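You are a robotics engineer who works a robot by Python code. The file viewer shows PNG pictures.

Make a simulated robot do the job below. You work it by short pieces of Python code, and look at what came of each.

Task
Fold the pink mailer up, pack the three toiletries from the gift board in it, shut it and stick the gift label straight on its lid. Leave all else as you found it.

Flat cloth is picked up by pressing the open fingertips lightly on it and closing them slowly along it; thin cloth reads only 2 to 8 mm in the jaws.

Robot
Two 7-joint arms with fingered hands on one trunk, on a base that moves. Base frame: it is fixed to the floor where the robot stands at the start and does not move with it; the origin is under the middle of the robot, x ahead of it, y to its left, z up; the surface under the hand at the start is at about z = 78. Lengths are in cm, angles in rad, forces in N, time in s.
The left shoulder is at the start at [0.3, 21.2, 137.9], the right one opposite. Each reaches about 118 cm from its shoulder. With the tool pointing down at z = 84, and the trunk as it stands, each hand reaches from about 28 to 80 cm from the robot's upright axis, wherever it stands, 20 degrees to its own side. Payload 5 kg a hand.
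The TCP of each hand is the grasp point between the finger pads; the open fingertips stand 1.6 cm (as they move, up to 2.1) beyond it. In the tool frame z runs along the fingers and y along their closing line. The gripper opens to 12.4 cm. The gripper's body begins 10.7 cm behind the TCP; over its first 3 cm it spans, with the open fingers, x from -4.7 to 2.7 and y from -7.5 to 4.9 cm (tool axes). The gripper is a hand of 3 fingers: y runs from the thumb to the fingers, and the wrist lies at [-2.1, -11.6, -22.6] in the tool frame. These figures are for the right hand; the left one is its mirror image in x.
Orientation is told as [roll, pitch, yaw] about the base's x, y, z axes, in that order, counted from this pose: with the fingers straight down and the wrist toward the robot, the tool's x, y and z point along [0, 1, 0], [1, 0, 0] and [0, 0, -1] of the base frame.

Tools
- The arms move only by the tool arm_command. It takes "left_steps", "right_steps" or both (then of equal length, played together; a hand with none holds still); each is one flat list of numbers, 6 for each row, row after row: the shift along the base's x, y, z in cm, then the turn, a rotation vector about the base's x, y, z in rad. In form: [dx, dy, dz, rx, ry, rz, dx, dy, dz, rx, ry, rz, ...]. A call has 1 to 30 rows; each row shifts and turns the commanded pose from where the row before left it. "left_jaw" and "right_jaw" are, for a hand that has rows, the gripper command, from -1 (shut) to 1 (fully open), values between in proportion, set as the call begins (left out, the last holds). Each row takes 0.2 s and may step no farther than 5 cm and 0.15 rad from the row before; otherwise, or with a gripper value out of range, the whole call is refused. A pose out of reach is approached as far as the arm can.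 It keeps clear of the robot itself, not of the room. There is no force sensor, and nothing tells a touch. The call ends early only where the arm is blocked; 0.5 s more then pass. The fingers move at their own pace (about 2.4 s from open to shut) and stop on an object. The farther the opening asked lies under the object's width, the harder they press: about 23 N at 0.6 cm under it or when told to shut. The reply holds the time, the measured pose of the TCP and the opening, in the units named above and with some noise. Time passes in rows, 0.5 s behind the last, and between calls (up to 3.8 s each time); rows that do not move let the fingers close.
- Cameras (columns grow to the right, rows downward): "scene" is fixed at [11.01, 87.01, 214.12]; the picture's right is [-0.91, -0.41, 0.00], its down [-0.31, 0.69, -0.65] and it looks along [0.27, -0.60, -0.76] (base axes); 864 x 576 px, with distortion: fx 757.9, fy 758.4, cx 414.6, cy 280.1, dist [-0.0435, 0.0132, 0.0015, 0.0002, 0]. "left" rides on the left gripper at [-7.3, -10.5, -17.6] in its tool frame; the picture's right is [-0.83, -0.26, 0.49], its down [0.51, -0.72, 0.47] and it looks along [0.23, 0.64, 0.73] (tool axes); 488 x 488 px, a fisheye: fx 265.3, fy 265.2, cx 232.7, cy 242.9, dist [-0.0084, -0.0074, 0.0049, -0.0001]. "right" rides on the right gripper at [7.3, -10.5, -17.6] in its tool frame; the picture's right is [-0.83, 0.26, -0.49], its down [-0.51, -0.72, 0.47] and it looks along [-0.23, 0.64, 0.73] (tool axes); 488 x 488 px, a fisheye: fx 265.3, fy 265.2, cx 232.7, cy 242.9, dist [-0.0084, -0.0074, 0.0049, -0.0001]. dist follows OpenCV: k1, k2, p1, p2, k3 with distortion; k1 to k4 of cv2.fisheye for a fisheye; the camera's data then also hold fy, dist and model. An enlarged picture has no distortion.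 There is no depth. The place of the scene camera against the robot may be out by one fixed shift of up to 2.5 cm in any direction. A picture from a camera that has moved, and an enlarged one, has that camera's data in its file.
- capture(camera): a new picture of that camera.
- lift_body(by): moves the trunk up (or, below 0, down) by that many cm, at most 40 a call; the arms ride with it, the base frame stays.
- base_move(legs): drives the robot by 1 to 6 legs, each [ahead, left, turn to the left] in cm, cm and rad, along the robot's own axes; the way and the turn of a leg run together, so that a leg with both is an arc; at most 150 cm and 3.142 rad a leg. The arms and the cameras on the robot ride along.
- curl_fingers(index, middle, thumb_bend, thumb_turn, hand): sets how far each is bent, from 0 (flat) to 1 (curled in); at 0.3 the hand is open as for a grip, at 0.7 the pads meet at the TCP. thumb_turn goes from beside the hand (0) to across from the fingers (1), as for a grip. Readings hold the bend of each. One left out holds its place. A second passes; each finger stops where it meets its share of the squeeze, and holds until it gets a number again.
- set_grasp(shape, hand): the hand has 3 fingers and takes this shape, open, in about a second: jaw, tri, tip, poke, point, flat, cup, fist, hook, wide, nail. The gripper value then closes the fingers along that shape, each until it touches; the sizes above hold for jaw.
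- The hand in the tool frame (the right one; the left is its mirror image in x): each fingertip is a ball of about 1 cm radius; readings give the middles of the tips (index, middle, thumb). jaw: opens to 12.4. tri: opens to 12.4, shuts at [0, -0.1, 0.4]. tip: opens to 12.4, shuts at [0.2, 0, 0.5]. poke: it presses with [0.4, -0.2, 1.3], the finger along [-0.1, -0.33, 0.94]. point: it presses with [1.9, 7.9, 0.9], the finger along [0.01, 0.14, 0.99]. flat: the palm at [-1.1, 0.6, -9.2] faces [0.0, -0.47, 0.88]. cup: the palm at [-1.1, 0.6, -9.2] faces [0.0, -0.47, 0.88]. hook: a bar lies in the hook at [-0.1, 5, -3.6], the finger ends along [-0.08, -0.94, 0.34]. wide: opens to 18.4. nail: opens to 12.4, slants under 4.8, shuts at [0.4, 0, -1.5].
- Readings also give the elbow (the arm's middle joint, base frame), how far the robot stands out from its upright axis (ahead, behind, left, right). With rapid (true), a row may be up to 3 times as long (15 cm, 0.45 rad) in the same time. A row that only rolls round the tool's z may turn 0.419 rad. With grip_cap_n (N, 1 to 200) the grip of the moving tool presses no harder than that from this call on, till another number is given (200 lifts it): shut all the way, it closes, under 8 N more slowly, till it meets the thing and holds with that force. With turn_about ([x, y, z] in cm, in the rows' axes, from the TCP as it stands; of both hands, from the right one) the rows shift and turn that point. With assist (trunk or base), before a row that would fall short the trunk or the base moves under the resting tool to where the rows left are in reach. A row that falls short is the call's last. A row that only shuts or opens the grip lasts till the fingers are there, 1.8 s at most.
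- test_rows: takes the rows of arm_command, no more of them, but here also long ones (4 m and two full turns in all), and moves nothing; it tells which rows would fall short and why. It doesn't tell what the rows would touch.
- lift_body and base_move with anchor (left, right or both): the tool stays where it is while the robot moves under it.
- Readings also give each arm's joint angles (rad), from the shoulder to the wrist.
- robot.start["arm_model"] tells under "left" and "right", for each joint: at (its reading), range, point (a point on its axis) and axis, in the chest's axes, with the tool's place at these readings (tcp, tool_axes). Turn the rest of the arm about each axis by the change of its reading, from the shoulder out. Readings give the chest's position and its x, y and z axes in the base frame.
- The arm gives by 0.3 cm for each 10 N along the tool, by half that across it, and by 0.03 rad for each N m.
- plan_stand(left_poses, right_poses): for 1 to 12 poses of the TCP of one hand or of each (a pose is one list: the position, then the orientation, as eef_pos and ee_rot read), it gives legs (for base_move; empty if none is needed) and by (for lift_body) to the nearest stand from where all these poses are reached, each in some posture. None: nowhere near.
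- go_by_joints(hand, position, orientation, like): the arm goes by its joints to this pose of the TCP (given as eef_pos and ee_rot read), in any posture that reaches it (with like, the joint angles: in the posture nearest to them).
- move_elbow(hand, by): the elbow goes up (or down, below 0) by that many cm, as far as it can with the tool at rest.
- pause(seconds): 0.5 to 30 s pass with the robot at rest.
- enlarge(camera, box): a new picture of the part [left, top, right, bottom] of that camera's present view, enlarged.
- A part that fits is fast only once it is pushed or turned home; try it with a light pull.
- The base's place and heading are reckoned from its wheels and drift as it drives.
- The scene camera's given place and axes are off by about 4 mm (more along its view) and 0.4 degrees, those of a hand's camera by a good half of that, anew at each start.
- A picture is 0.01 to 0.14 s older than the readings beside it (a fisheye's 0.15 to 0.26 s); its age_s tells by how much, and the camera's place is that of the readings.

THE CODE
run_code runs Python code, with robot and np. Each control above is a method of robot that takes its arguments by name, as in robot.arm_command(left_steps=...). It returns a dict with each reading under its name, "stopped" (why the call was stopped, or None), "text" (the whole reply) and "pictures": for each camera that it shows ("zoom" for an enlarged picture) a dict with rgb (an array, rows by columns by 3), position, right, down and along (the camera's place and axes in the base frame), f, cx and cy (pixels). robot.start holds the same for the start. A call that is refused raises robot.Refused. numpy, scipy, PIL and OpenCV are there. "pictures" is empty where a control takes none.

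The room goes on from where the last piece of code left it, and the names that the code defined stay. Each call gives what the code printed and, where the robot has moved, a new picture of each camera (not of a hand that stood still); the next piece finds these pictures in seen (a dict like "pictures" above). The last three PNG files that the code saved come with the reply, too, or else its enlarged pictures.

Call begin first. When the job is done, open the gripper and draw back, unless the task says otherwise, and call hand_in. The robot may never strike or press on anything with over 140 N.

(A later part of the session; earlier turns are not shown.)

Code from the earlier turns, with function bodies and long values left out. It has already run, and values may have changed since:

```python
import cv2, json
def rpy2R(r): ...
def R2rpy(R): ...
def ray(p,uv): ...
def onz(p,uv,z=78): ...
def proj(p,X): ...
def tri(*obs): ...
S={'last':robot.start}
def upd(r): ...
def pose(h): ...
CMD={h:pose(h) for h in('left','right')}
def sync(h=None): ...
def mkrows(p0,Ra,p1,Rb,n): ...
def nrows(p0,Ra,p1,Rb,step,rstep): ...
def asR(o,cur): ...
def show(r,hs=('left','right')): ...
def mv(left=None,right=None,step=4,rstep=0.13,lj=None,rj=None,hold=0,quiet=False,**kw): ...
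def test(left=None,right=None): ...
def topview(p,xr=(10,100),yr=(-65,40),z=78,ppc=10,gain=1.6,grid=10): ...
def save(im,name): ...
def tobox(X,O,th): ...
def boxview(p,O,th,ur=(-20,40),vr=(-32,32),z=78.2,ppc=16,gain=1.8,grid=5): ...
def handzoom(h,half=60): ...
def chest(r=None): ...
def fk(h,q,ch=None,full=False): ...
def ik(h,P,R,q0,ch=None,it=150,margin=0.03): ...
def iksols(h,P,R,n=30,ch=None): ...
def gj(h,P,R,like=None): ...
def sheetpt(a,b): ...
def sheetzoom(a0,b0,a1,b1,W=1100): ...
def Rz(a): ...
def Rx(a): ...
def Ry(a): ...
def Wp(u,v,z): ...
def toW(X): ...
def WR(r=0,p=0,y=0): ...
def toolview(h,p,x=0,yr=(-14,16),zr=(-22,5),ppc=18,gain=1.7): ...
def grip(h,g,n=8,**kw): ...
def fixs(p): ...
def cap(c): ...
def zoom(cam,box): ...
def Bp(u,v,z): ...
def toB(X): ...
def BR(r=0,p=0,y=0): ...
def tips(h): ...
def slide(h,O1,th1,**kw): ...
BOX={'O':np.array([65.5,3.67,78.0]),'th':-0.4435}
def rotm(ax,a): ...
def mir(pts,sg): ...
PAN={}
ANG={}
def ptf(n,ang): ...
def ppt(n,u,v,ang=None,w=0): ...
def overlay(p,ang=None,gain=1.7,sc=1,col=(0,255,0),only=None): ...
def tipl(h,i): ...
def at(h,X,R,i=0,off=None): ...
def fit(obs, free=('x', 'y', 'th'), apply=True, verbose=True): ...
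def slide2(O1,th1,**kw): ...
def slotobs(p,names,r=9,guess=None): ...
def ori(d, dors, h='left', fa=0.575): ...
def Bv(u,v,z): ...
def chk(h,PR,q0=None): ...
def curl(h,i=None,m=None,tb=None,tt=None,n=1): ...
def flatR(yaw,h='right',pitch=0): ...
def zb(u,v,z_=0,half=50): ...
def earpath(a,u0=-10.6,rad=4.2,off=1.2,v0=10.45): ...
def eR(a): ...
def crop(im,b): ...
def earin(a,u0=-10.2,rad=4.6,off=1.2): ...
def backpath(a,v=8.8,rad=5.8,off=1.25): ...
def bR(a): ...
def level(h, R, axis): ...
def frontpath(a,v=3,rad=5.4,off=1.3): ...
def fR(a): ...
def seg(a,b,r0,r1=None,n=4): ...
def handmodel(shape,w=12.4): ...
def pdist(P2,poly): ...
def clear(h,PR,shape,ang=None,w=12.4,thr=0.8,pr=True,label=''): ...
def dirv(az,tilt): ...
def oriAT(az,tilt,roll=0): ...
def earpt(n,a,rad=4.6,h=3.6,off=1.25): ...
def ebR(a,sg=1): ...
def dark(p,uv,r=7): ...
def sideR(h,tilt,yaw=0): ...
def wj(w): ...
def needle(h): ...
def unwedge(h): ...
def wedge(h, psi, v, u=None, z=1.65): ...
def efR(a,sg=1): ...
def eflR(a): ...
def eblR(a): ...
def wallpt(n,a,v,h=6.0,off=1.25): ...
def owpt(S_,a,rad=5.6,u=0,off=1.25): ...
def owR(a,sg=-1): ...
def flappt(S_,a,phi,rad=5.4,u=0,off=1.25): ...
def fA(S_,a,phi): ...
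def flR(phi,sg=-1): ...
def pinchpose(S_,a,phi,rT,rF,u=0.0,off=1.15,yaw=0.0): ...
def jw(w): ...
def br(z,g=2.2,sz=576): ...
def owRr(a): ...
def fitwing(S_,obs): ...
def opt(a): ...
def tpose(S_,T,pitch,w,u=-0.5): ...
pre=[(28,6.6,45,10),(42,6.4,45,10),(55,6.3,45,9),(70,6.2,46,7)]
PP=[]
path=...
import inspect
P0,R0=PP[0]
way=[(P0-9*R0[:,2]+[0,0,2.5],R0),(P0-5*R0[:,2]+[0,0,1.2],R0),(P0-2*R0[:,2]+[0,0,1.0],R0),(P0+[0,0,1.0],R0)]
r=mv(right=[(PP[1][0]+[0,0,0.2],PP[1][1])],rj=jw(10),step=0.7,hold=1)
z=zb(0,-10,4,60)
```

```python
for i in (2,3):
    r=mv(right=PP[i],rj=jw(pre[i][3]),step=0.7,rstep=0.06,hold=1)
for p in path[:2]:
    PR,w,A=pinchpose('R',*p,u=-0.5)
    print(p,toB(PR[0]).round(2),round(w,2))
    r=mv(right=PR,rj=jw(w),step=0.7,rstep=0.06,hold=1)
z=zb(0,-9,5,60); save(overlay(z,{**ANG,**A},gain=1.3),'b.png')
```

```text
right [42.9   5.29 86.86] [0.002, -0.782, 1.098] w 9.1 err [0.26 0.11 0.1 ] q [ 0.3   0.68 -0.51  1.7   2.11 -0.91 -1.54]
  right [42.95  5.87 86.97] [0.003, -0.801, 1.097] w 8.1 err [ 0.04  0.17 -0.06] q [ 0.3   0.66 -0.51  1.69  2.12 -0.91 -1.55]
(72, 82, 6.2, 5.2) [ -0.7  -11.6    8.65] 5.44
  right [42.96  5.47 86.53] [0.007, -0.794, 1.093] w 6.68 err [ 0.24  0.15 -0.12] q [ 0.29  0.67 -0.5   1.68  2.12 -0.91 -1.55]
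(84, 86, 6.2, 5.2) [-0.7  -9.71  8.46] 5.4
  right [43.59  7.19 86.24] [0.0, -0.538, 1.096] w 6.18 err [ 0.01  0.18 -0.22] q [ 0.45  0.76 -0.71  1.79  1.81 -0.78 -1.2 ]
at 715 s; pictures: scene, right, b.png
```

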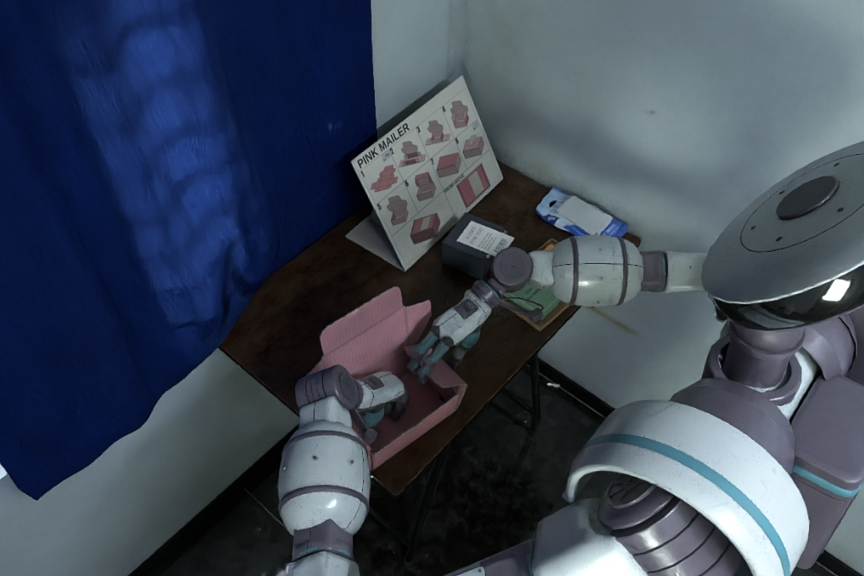

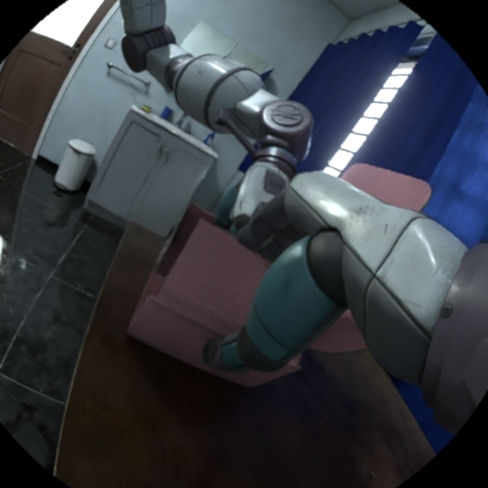

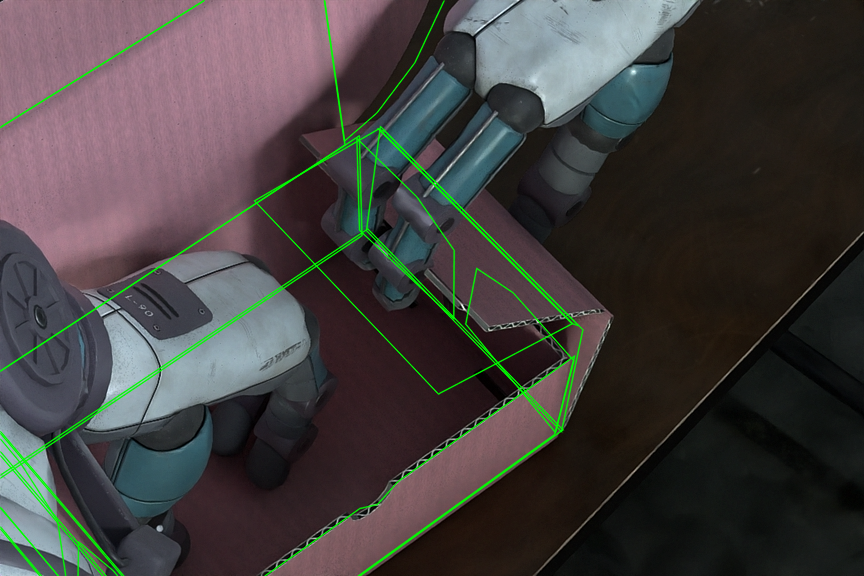

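```python
print([toB(t).round(2) for t in tips('right')] if not isinstance(tips('right'),dict) else tips('right'))
z=zb(0,-10,6,42); save(br(z,1.6) if isinstance(br(z,1.6),np.ndarray) else z['rgb'],'a.png')
zr=zoom('right',[110,170,390,410]); save(overlay(zr,{**ANG,**A},gain=2.0),'b.png')
l=cap('left'); save(overlay(l,{**ANG,**A},gain=1.6,sc=2),'c.png')
```

```text
[array([ -3.81, -10.31,  10.72]), array([-2.39, -8.47, 11.41]), array([ 1.98, -8.89,  4.4 ])]
at 715 s; pictures: a.png, b.png, c.png
```

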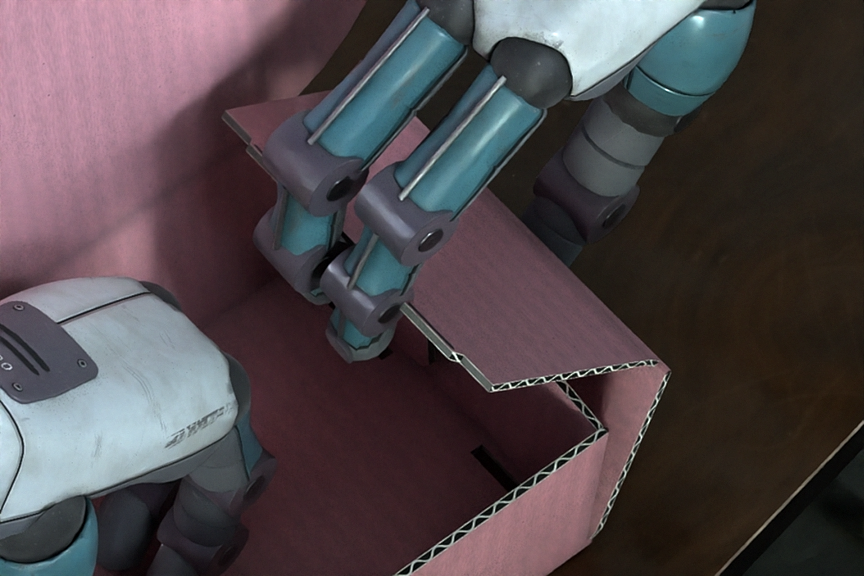

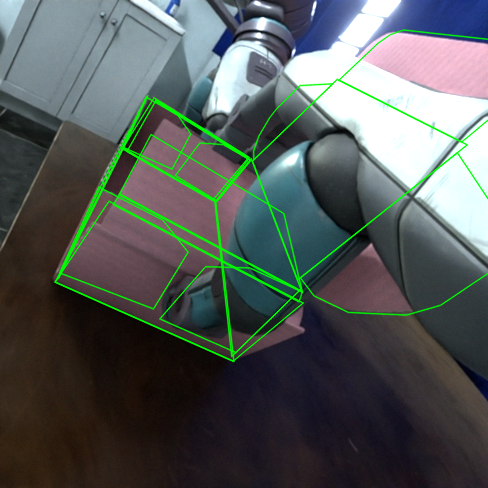

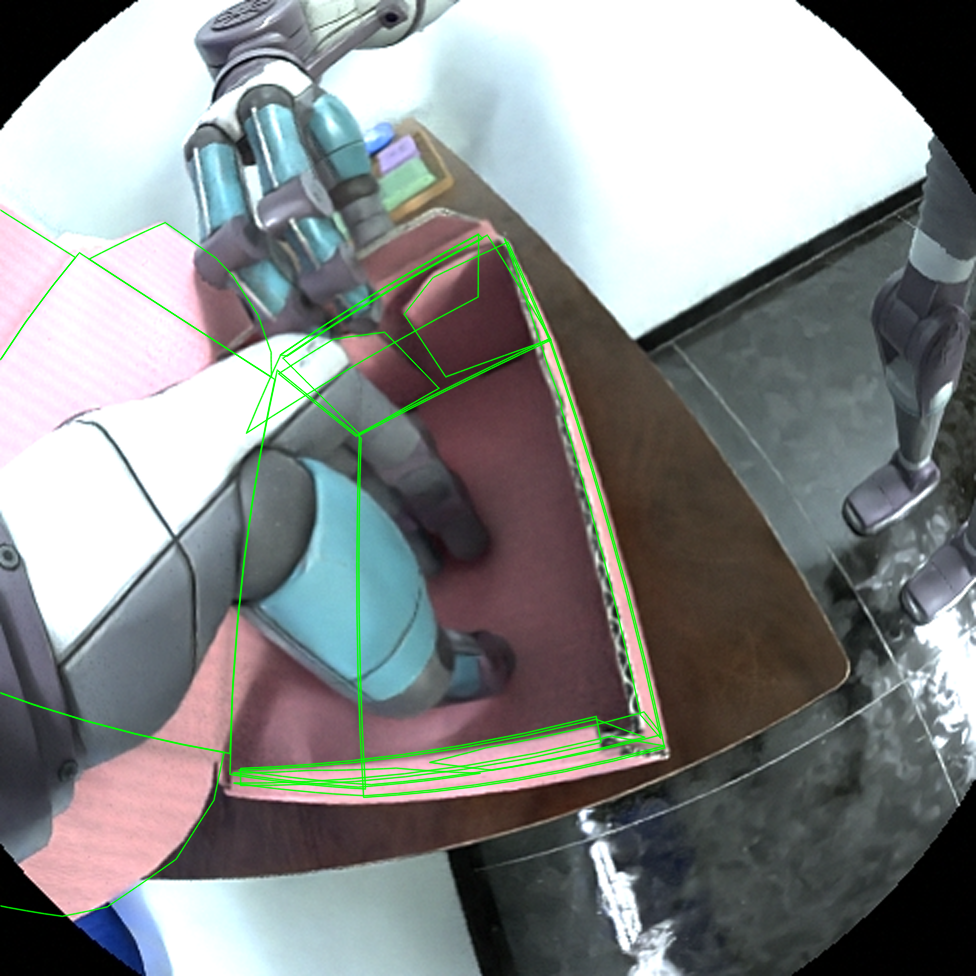

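```python
print({k:PAN[k][3] for k in ('oR','rR','iR','F')})
P,R=pose('right')
for t in tips('right'): print(np.round(t,2))
print(S['last']['text'])
```

```text
{'oR': [(-6.7, -10.85), (-6.7, -18.2), (6.7, -18.2), (6.7, -10.85)], 'rR': [(-6.4, -18.2), (-6.4, -18.85), (6.4, -18.85), (6.4, -18.2)], 'iR': [(-6.4, -18.85), (-6.1, -26), (6.1, -26), (6.4, -18.85)], 'F': [(-6.7, -10.45), (-14, -10.45), (-14, -1), (-13.1, 0), (-14, 1), (-14, 10.45), (-6.7, 10.45)]}
[40.54  7.89 88.72]
[42.63  8.88 89.41]
[46.34  6.52 82.4 ]
t: 715.0
left_eef_pos: [49.67, 18.49, 79.92]
left_ee_rot: [0.004, 0.001, -1.853]
left_gripper_width: 3.53
left_shape: jaw
left_bend: [0.59, 0.58, 0.59, 1.0]
left_fingertips: [[-0.74, 2.75, 0.46], [1.53, 2.8, 0.52], [-0.07, -2.95, 0.4]]
left_joint angles: [0.749, 0.668, -0.995, 1.682, 1.349, -1.082, -0.894]
left_elbow: [32.16, 67.27, 106.28]
right_eef_pos: [43.59, 7.19, 86.24]
right_ee_rot: [0.0, -0.538, 1.096]
right_gripper_width: 6.18
right_shape: jaw
right_bend: [0.51, 0.55, 0.48, 1.0]
right_fingertips: [[0.84, 3.89, 0.32], [-1.53, 3.38, 0.3], [0.0, -4.75, 0.39]]
right_joint angles: [0.449, 0.757, -0.71, 1.794, 1.813, -0.78, -1.203]
right_elbow: [-6.04, -26.87, 103.61]
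right joints allow a turn about the tool's z of: [0.524, -2.618]
trunk travel left (down, up): [-55.9, 0.4]
robot x, y, heading: [-5.69, 27.19, -0.285]
stands out: [63.9, 26.0, 58.0, 62.1]
chest position: [-6.61, 27.72, 137.82]
chest axes: [[0.9519, -0.2758, -0.1335], [0.2783, 0.9605, 0.0002], [0.1282, -0.0373, 0.9911]]
at 715 s; pictures: none, as the robot has not moved
```

```python
print([toB(t).round(2) for t in tips('right')])
obs=[(z,'oR',-6.7,-18.2,(668,372)),(z,'iR',-6.1,-26,(494,390)),(z,'iR',6.1,-26,(224,113)),(z,'base',-6.7,-10.85,(595,540)),(z,'F',-14,-10.45,(604,432))]
ANG.update(fA('R',68,80))
sol=fit(obs,free=('x','y','oR','iR','F'),apply=False)
fitwing('R',obs[:3])
save(overlay(z,ANG,gain=1.3),'a.png')
for n,v in (('oR',-10.85),('oR',-18.2),('iR',-18.85),('iR',-26)): print(n,v,toB(ppt(n,0,v,ANG)).round(2))
```

```text
[array([ -3.81, -10.31,  10.72]), array([-2.39, -8.47, 11.41]), array([ 1.98, -8.89,  4.4 ])]
{'x': 48.638, 'y': 15.672, 'oR': 70.353, 'iR': 36.914, 'F': 85.15} res [0.08 0.02 0.11 0.06 0.07] W [44.78 11.6  78.  ] -0.19
[71.93 76.81] [0.18 0.08 0.05]
oR -10.85 [ -0.   -10.85   0.12]
oR -18.2 [  0.   -13.13   7.11]
iR -18.85 [ -0.   -12.9    7.72]
iR -26 [ 0.   -6.79 11.43]
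at 715 s; pictures: a.png
```

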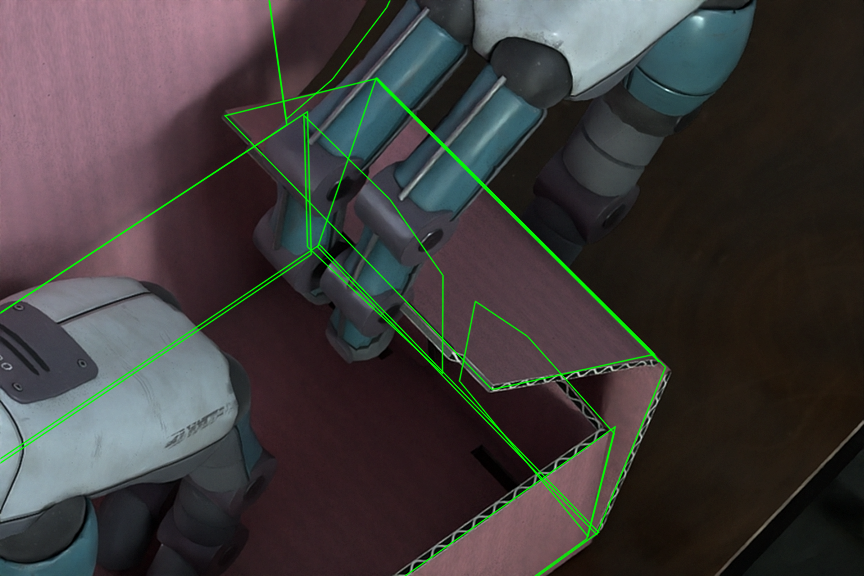

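```python
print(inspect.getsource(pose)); 
R0=np.array([[0,1,0],[1,0,0],[0,0,-1.]])
print(pose('right')[1].round(2), CMD['right'][1].round(2))
T=tips('right'); print([toB(t).round(2) for t in T])
im=overlay(z,ANG,gain=1.3)
for t in T: cv2.circle(im,tuple(np.round(proj(z,t)[0]).astype(int).tolist()),28,(255,255,0),1)
save(im,'a.png')
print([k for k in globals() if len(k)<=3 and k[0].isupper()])
```

```text
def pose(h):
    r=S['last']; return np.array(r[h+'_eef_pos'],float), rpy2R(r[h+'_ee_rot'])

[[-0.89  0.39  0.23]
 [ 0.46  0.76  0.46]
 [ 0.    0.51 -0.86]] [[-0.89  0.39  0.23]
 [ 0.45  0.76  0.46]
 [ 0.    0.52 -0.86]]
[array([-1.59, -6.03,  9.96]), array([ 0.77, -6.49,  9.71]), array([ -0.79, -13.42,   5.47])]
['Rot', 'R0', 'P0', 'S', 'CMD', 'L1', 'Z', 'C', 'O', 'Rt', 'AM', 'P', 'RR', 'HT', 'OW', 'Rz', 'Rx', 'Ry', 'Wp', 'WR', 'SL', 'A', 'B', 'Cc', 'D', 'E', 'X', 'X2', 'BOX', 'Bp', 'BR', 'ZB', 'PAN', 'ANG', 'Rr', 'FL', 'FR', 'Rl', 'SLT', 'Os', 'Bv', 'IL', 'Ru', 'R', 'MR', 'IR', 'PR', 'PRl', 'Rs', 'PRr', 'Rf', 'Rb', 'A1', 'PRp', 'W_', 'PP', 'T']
at 715 s; pictures: a.png
```

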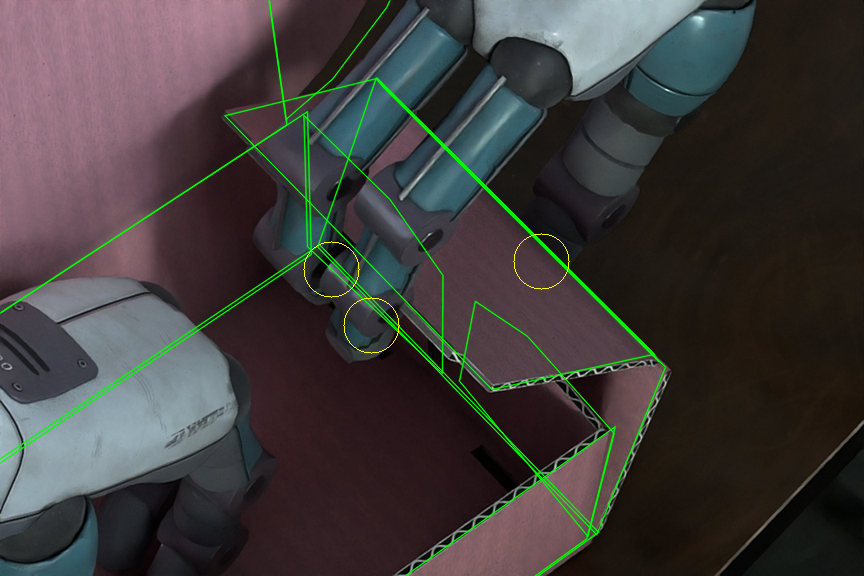

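```python
def thumbpose(S_,a,rT,gam,w,u=-0.5):
    sg=1 if S_=='L' else -1
    Tt=ppt('o'+S_,u,sg*(10.85+rT),fA(S_,a,90),-1.15)
    g=np.radians(gam); y=Bv(0,-sg*np.cos(g),np.sin(g)); x=Bv(sg,0,0); z_=np.cross(x,y)
    return (Tt+(w/2+1.05)*y-0.4*z_+Bv(-0.2,0,0),np.stack([x,y,z_],1))
r=mv(right=(CMD['right'][0]+[0,0,0.3],CMD['right'][1]),rj=jw(10),hold=5)
print([toB(t).round(2) for t in tips('right')])
for a_ in (70,78,86):
    PRx=thumbpose('R',a_,6.2,46,10); clear('right',PRx,'jaw',fA('R',a_,75),w=10,thr=1.0,label=str(toB(PRx[0]).round(2)))
r=mv(right=[thumbpose('R',70,6.2,46,10),thumbpose('R',78,6.2,46,10),thumbpose('R',86,6.2,44,10)],step=0.7,rstep=0.06,hold=1)
print([toB(t).round(2) for t in tips('right')])
z=zb(0,-9,6,50); save(overlay(z,fA('R',86,75),gain=1.3),'b.png')
```

```text
right [43.7   7.32 86.73] [-0.004, -0.543, 1.1] w 10.42 err [ 0.12  0.31 -0.03] q [ 0.45  0.76 -0.71  1.8   1.82 -0.78 -1.2 ]
[array([-1.64, -4.05, 11.32]), array([ 0.88, -4.15, 11.45]), array([ -0.74, -15.11,   4.94])]
[ -0.7  -10.14  10.18] [('thumb', 'oR', 0.16), ('thumb', 'rR', 0.57)]
[-0.7  -9.35 10.58] [('thumb', 'oR', 0.16), ('thumb', 'rR', 0.62)]
[-0.7  -8.51 10.85] [('thumb', 'eFR', 0.76), ('thumb', 'oR', 0.14), ('thumb', 'rR', 0.63)]
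  right [44.39  8.28 88.72] [0.005, -0.773, 1.098] w 10.35 err [0.2  0.07 0.  ] q [ 0.35  0.67 -0.57  1.74  2.06 -0.84 -1.45]
[array([-1.36, -3.68, 14.47]), array([ 1.07, -3.73, 14.55]), array([ -0.54, -12.52,   6.01])]
at 719 s; pictures: scene, right, b.png
```

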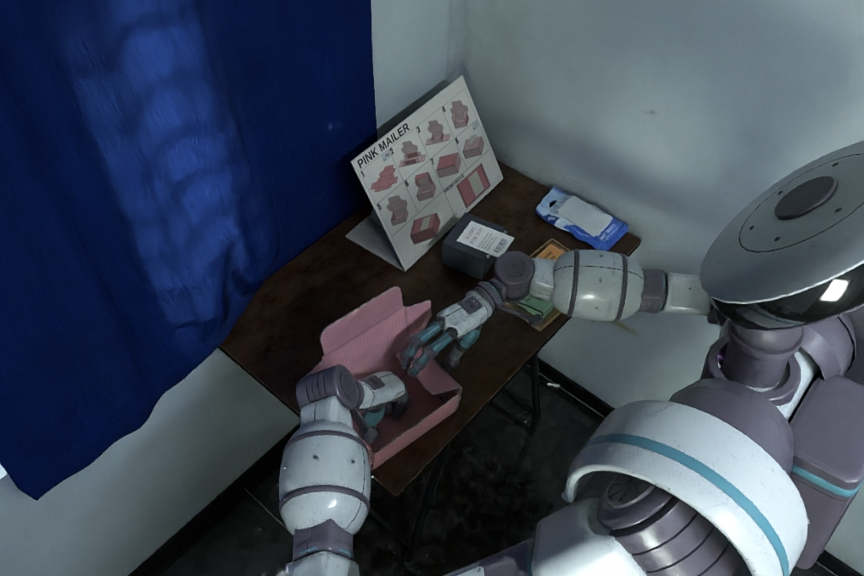

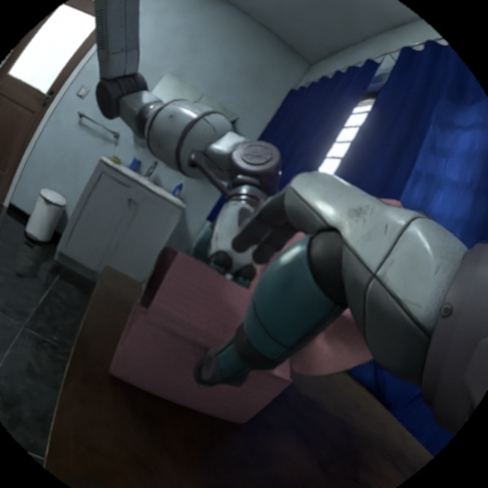

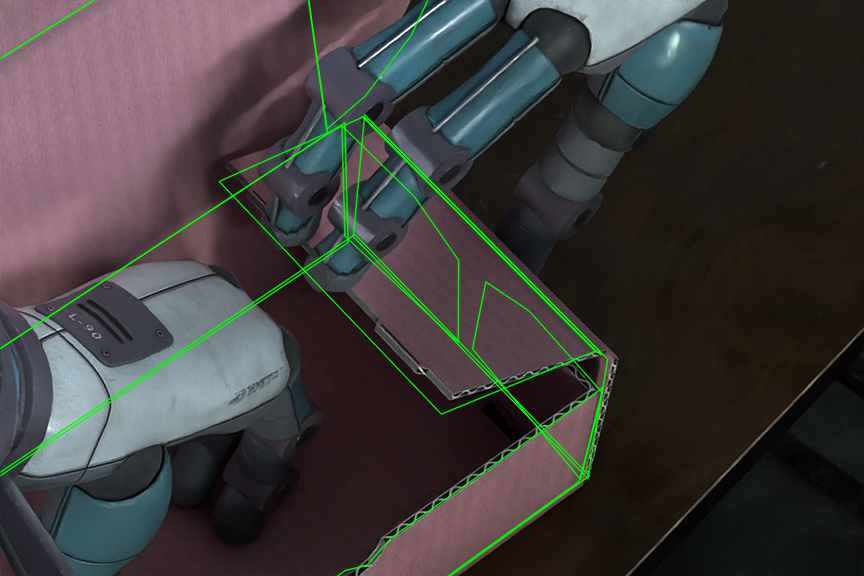

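```python
BOX['O']=BOX['O']+Bv(0,0.25,0)
for a_,g_,w_ in ((87,44,8.5),(87,43,7.0),(87,42,6.0),(87,40,5.0)):
    r=mv(right=thumbpose('R',a_,6.2,g_,w_),rj=jw(w_),step=0.5,rstep=0.05,hold=1,quiet=True)
    print(r['right_gripper_width'],[toB(t).round(2) for t in tips('right')])
for p in [(88,86,6.2,5.1),(89,100,6.2,5.1)]:
    PR,w,A=pinchpose('R',*p,u=-0.5)
    r=mv(right=PR,rj=jw(w),step=0.6,rstep=0.06,hold=1,quiet=True)
    print(p,round(w,2),r['right_gripper_width'],[toB(t).round(2) for t in tips('right')])
z=zb(0,-9,5,50); save(overlay(z,A,gain=1.3),'b.png')
```

```text
9.22 [array([-1.42, -4.61, 13.44]), array([ 0.9 , -4.54, 13.46]), array([ -0.68, -12.59,   5.79])]
7.05 [array([-1.41, -5.6 , 12.02]), array([ 0.87, -5.55, 12.14]), array([ -0.53, -12.4 ,   5.89])]
6.03 [array([-1.57, -6.06, 11.37]), array([ 0.85, -6.02, 11.43]), array([ -0.69, -12.19,   6.09])]
4.88 [array([-1.41, -6.89, 10.56]), array([ 0.92, -6.81, 10.58]), array([ -0.64, -12.12,   6.23])]
(88, 86, 6.2, 5.1) 5.3 5.35 [array([-1.46, -5.51,  9.48]), array([ 0.85, -5.54,  9.56]), array([ -0.7 , -12.15,   6.21])]
(89, 100, 6.2, 5.1) 5.11 5.2 [array([-1.51, -5.22,  8.2 ]), array([ 0.84, -5.42,  8.29]), array([ -0.73, -12.28,   6.41])]
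at 726 s; pictures: scene, right, b.png
```

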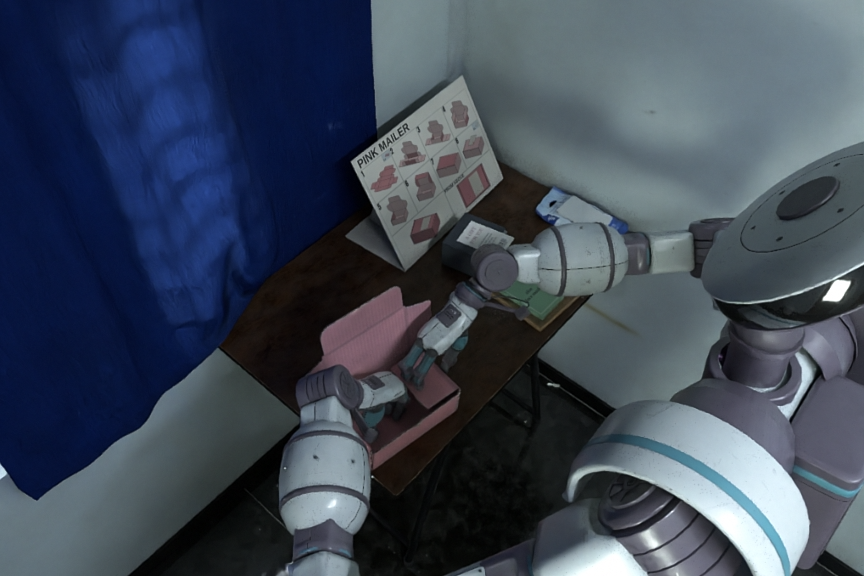

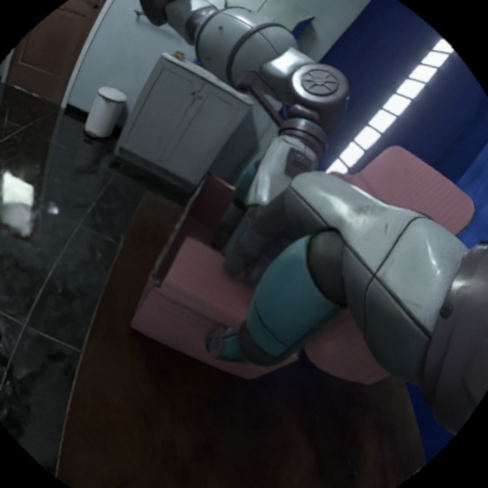

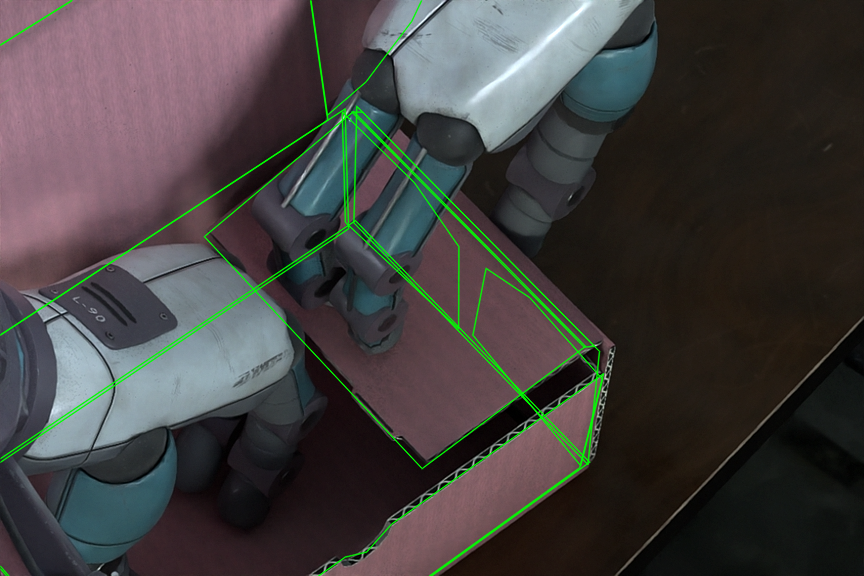

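```python
for p in path[3:6]:
    PR,w,A=pinchpose('R',*p,u=-0.5)
    r=mv(right=PR,rj=jw(w),step=0.6,rstep=0.06,hold=1,quiet=True)
    print(p,round(w,2),r['right_gripper_width'],[toB(t).round(2) for t in tips('right')])
z=zb(0,-8,4,50); save(overlay(z,A,gain=1.5),'b.png')
l=cap('left'); zl=zoom('left',[110,70,330,290]); save(overlay(zl,A,gain=1.6,sc=1.5),'c.png')
```

```text
(90, 115, 6.0, 5.0) 4.75 4.58 [array([-1.46, -5.14,  6.81]), array([ 0.92, -5.24,  6.76]), array([ -0.67, -12.01,   6.13])]
(90, 130, 5.6, 4.8) 4.16 3.79 [array([-1.36, -6.1 ,  5.86]), array([ 0.82, -6.38,  6.04]), array([ -0.69, -11.76,   6.06])]
(90, 143, 5.1, 4.5) 3.41 3.6 [array([-1.62, -6.49,  4.98]), array([ 0.66, -6.55,  5.1 ]), array([ -0.75, -11.81,   5.57])]
at 730 s; pictures: scene, right, b.png, c.png
```

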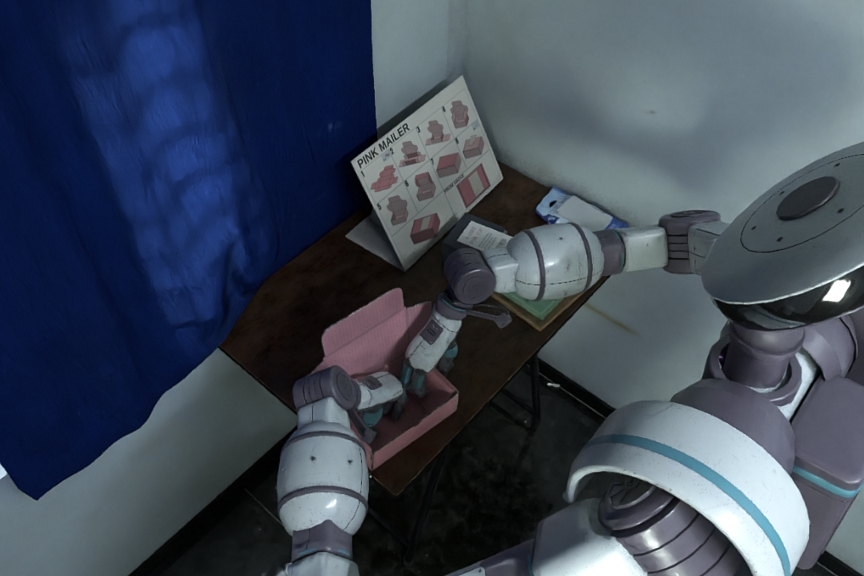

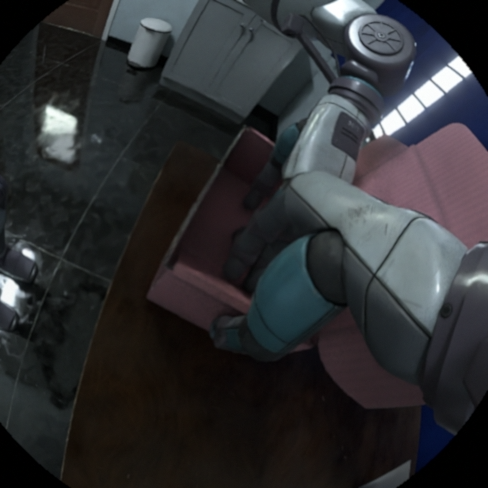

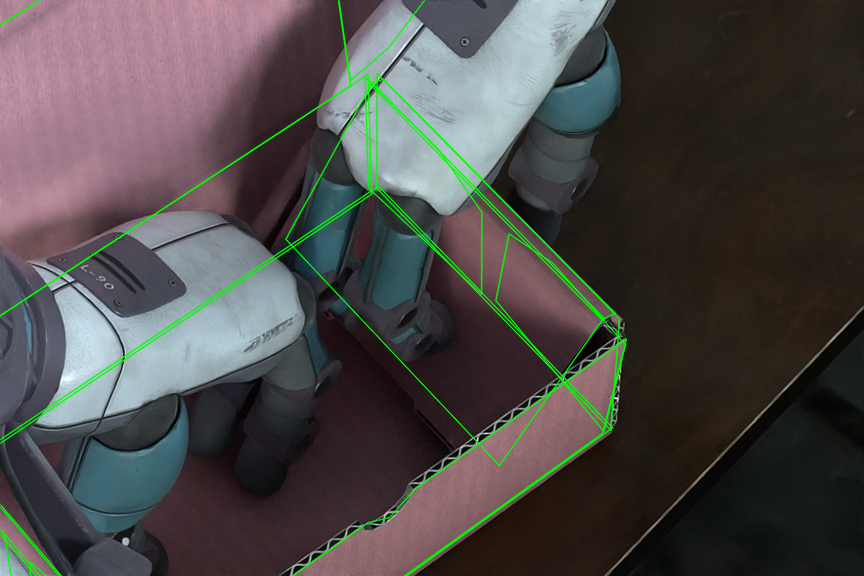

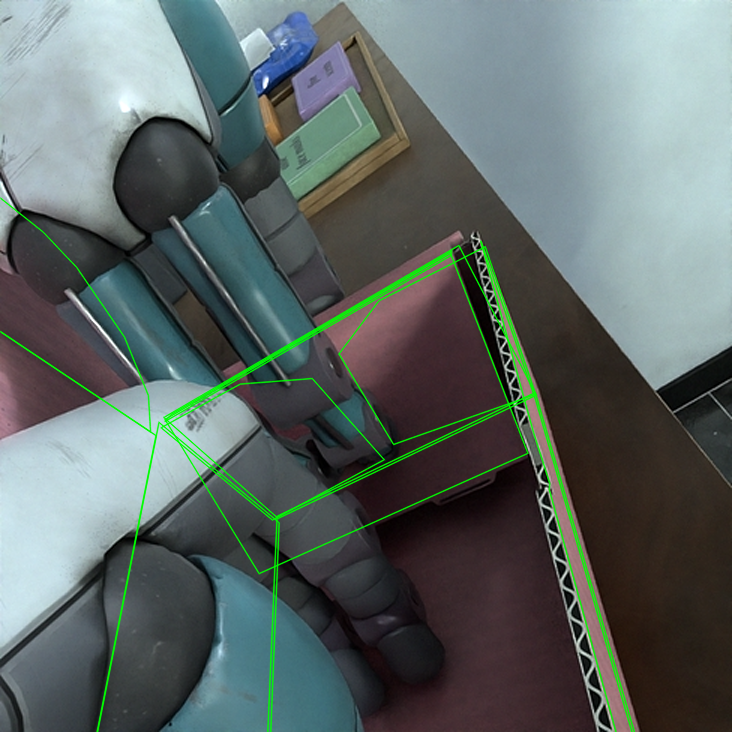

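```python
print(toB(pose('left')[0]))
for p in path[6:8]:
    PR,w,A=pinchpose('R',*p,u=-0.5)
    r=mv(right=PR,rj=jw(w),step=0.5,rstep=0.05,hold=2,quiet=True)
    print(p,round(w,2),toB(PR[0]).round(2),toB(pose('right')[0]).round(2),r['right_gripper_width'],[toB(t).round(2) for t in tips('right')])
z=zb(0,-8,3,42); save(np.clip(z['rgb']*2.0,0,255).astype(np.uint8),'b.png')
zl=zoom('left',[130,110,310,290]); save(cv2.resize(np.clip(zl['rgb']*2.0,0,255).astype(np.uint8),None,fx=1.5,fy=1.5),'c.png')
```

```text
[-0.42  3.37  1.97]
(90, 155, 4.7, 4.2) 2.63 [-0.7  -9.65  5.  ] [-0.81 -9.44  5.19] 3.62 [array([-1.59, -6.86,  4.4 ]), array([ 0.69, -6.92,  4.53]), array([ -0.88, -12.13,   5.06])]
(90, 165, 4.5, 3.9) 1.95 [-0.7  -9.98  4.8 ] [-0.85 -9.73  4.88] 3.63 [array([-1.66, -7.02,  4.1 ]), array([ 0.69, -7.15,  4.13]), array([ -0.91, -12.42,   4.83])]
at 733 s; pictures: scene, right, b.png, c.png
```

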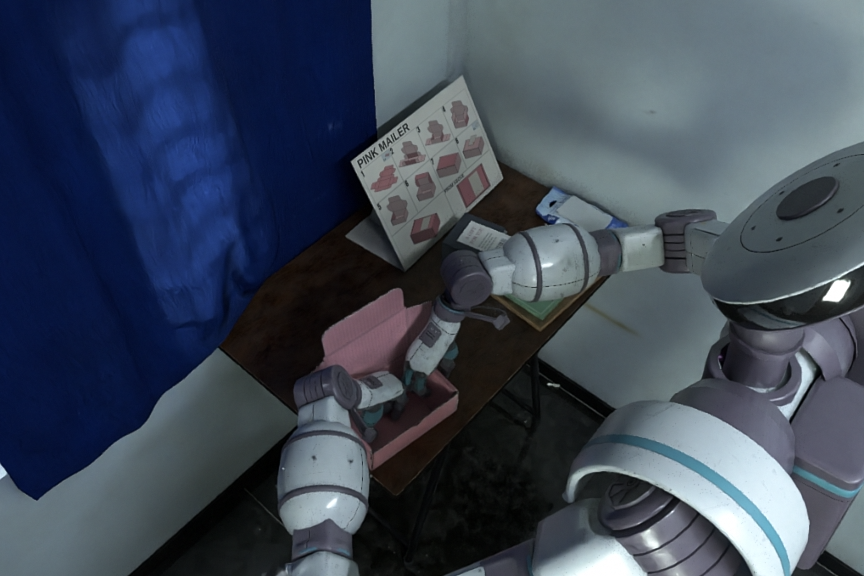

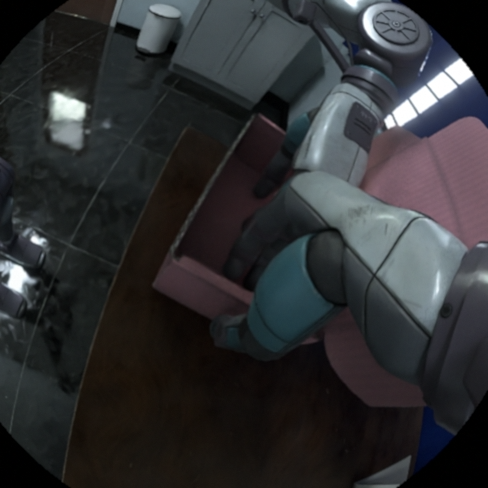

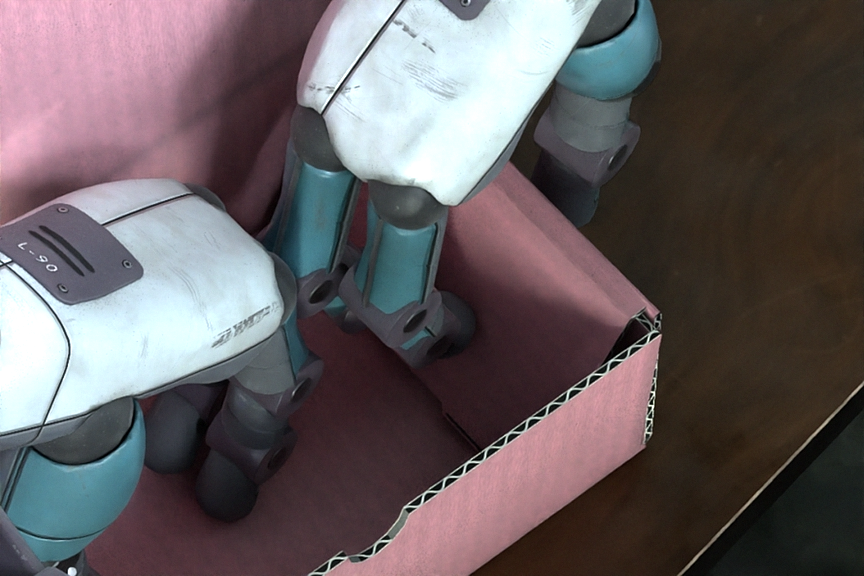

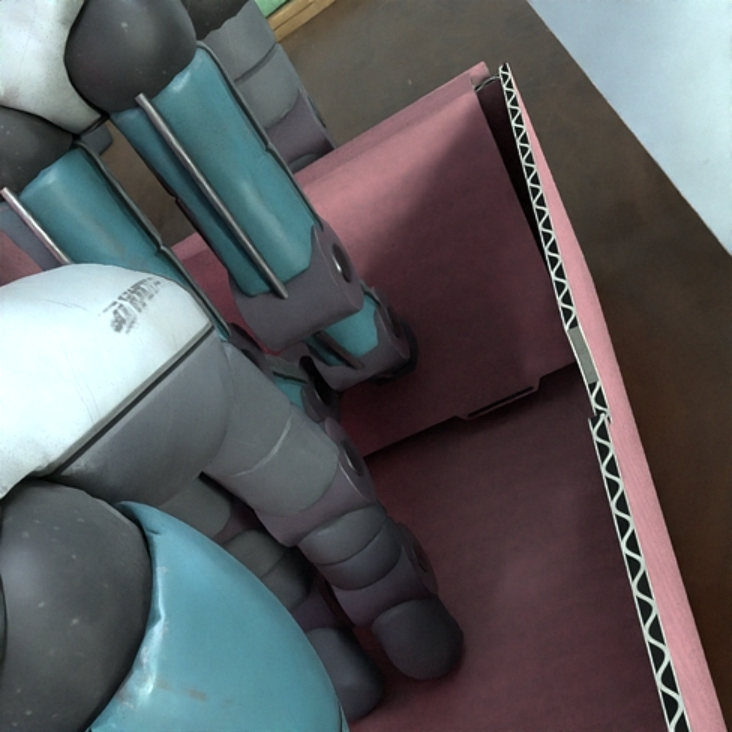

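```python
r=mv(right=(CMD['right'][0],CMD['right'][1]),rj=jw(4.2),hold=3,quiet=True); print(r['right_gripper_width'])
A=fA('R',88,137)
z=zb(5,-8,6,26); save(np.clip(z['rgb']*2.2,0,255).astype(np.uint8),'a.png'); save(overlay(z,A,gain=2.2),'b.png')
zr=zoom('right',[130,200,430,440]); save(cv2.resize(np.clip(zr['rgb']*2.0,0,255).astype(np.uint8),None,fx=1.7,fy=1.7),'c.png')
```

```text
4.27
at 737 s; pictures: scene, right, a.png, b.png, c.png
```

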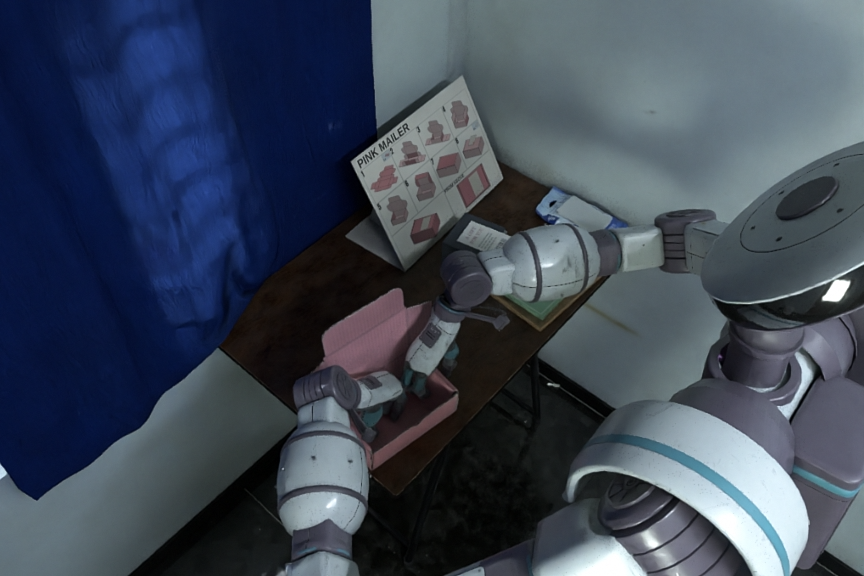

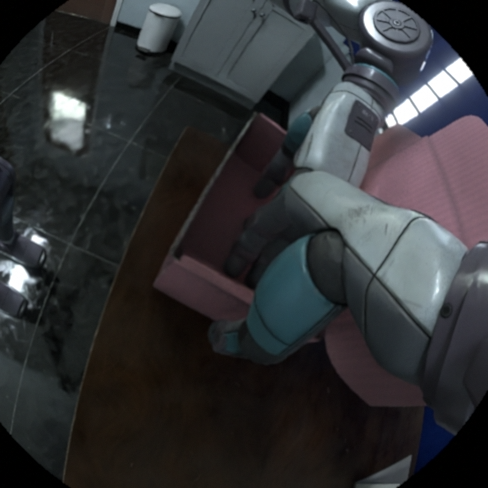

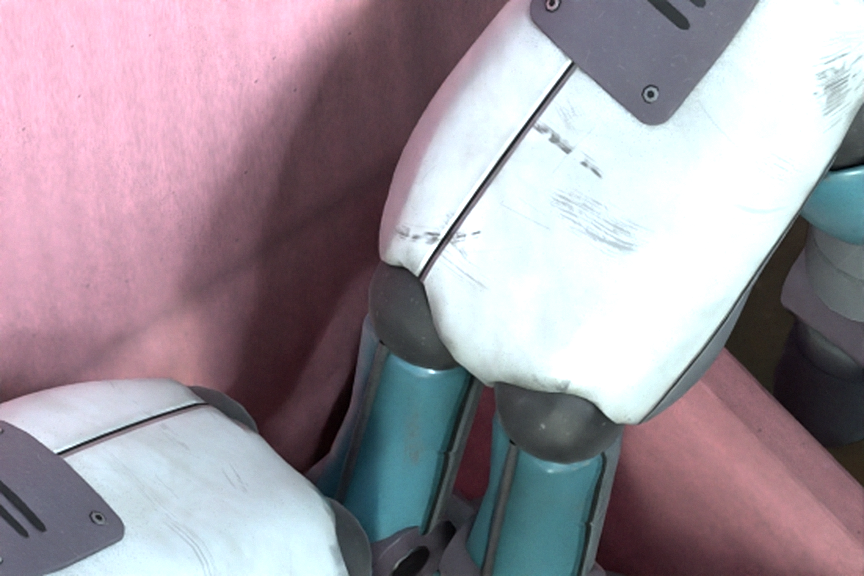

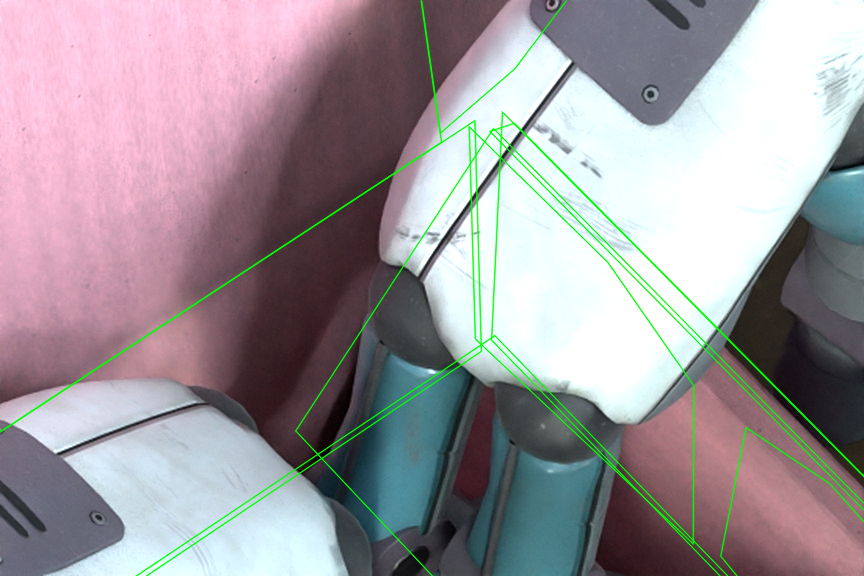

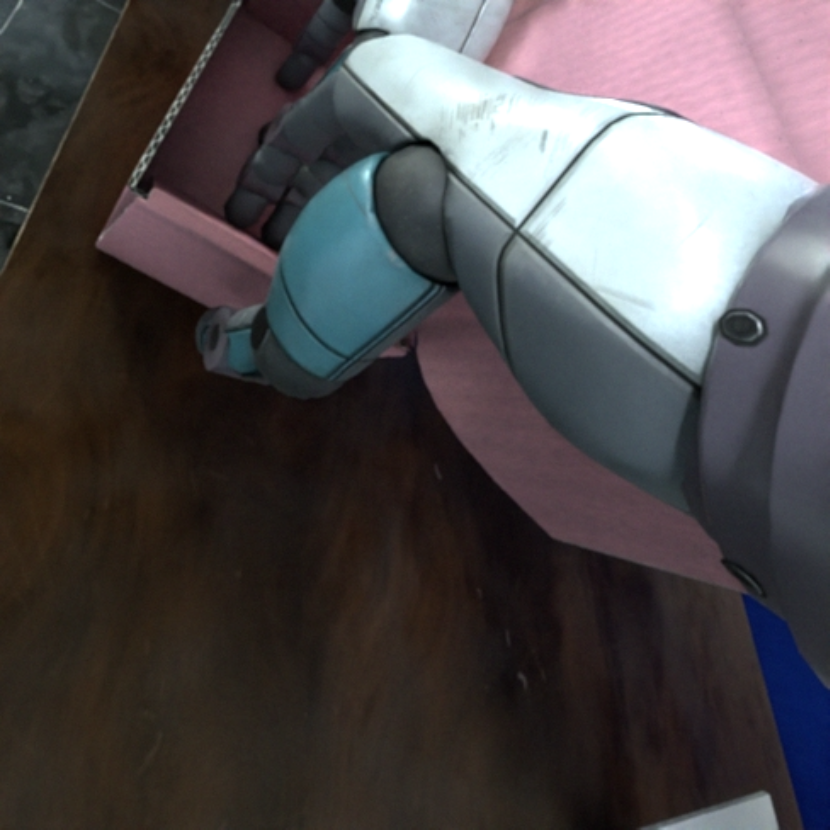

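```python
z=zb(-3,-8,4,30); save(np.clip(z['rgb']*2.2,0,255).astype(np.uint8),'a.png')
zl=zoom('left',[160,110,300,250]); save(cv2.resize(np.clip(zl['rgb']*2.2,0,255).astype(np.uint8),None,fx=2,fy=2),'c.png')
save(overlay(zl,A,gain=2.2,sc=2),'b.png')
```

```text
at 737 s; pictures: a.png, c.png, b.png
```

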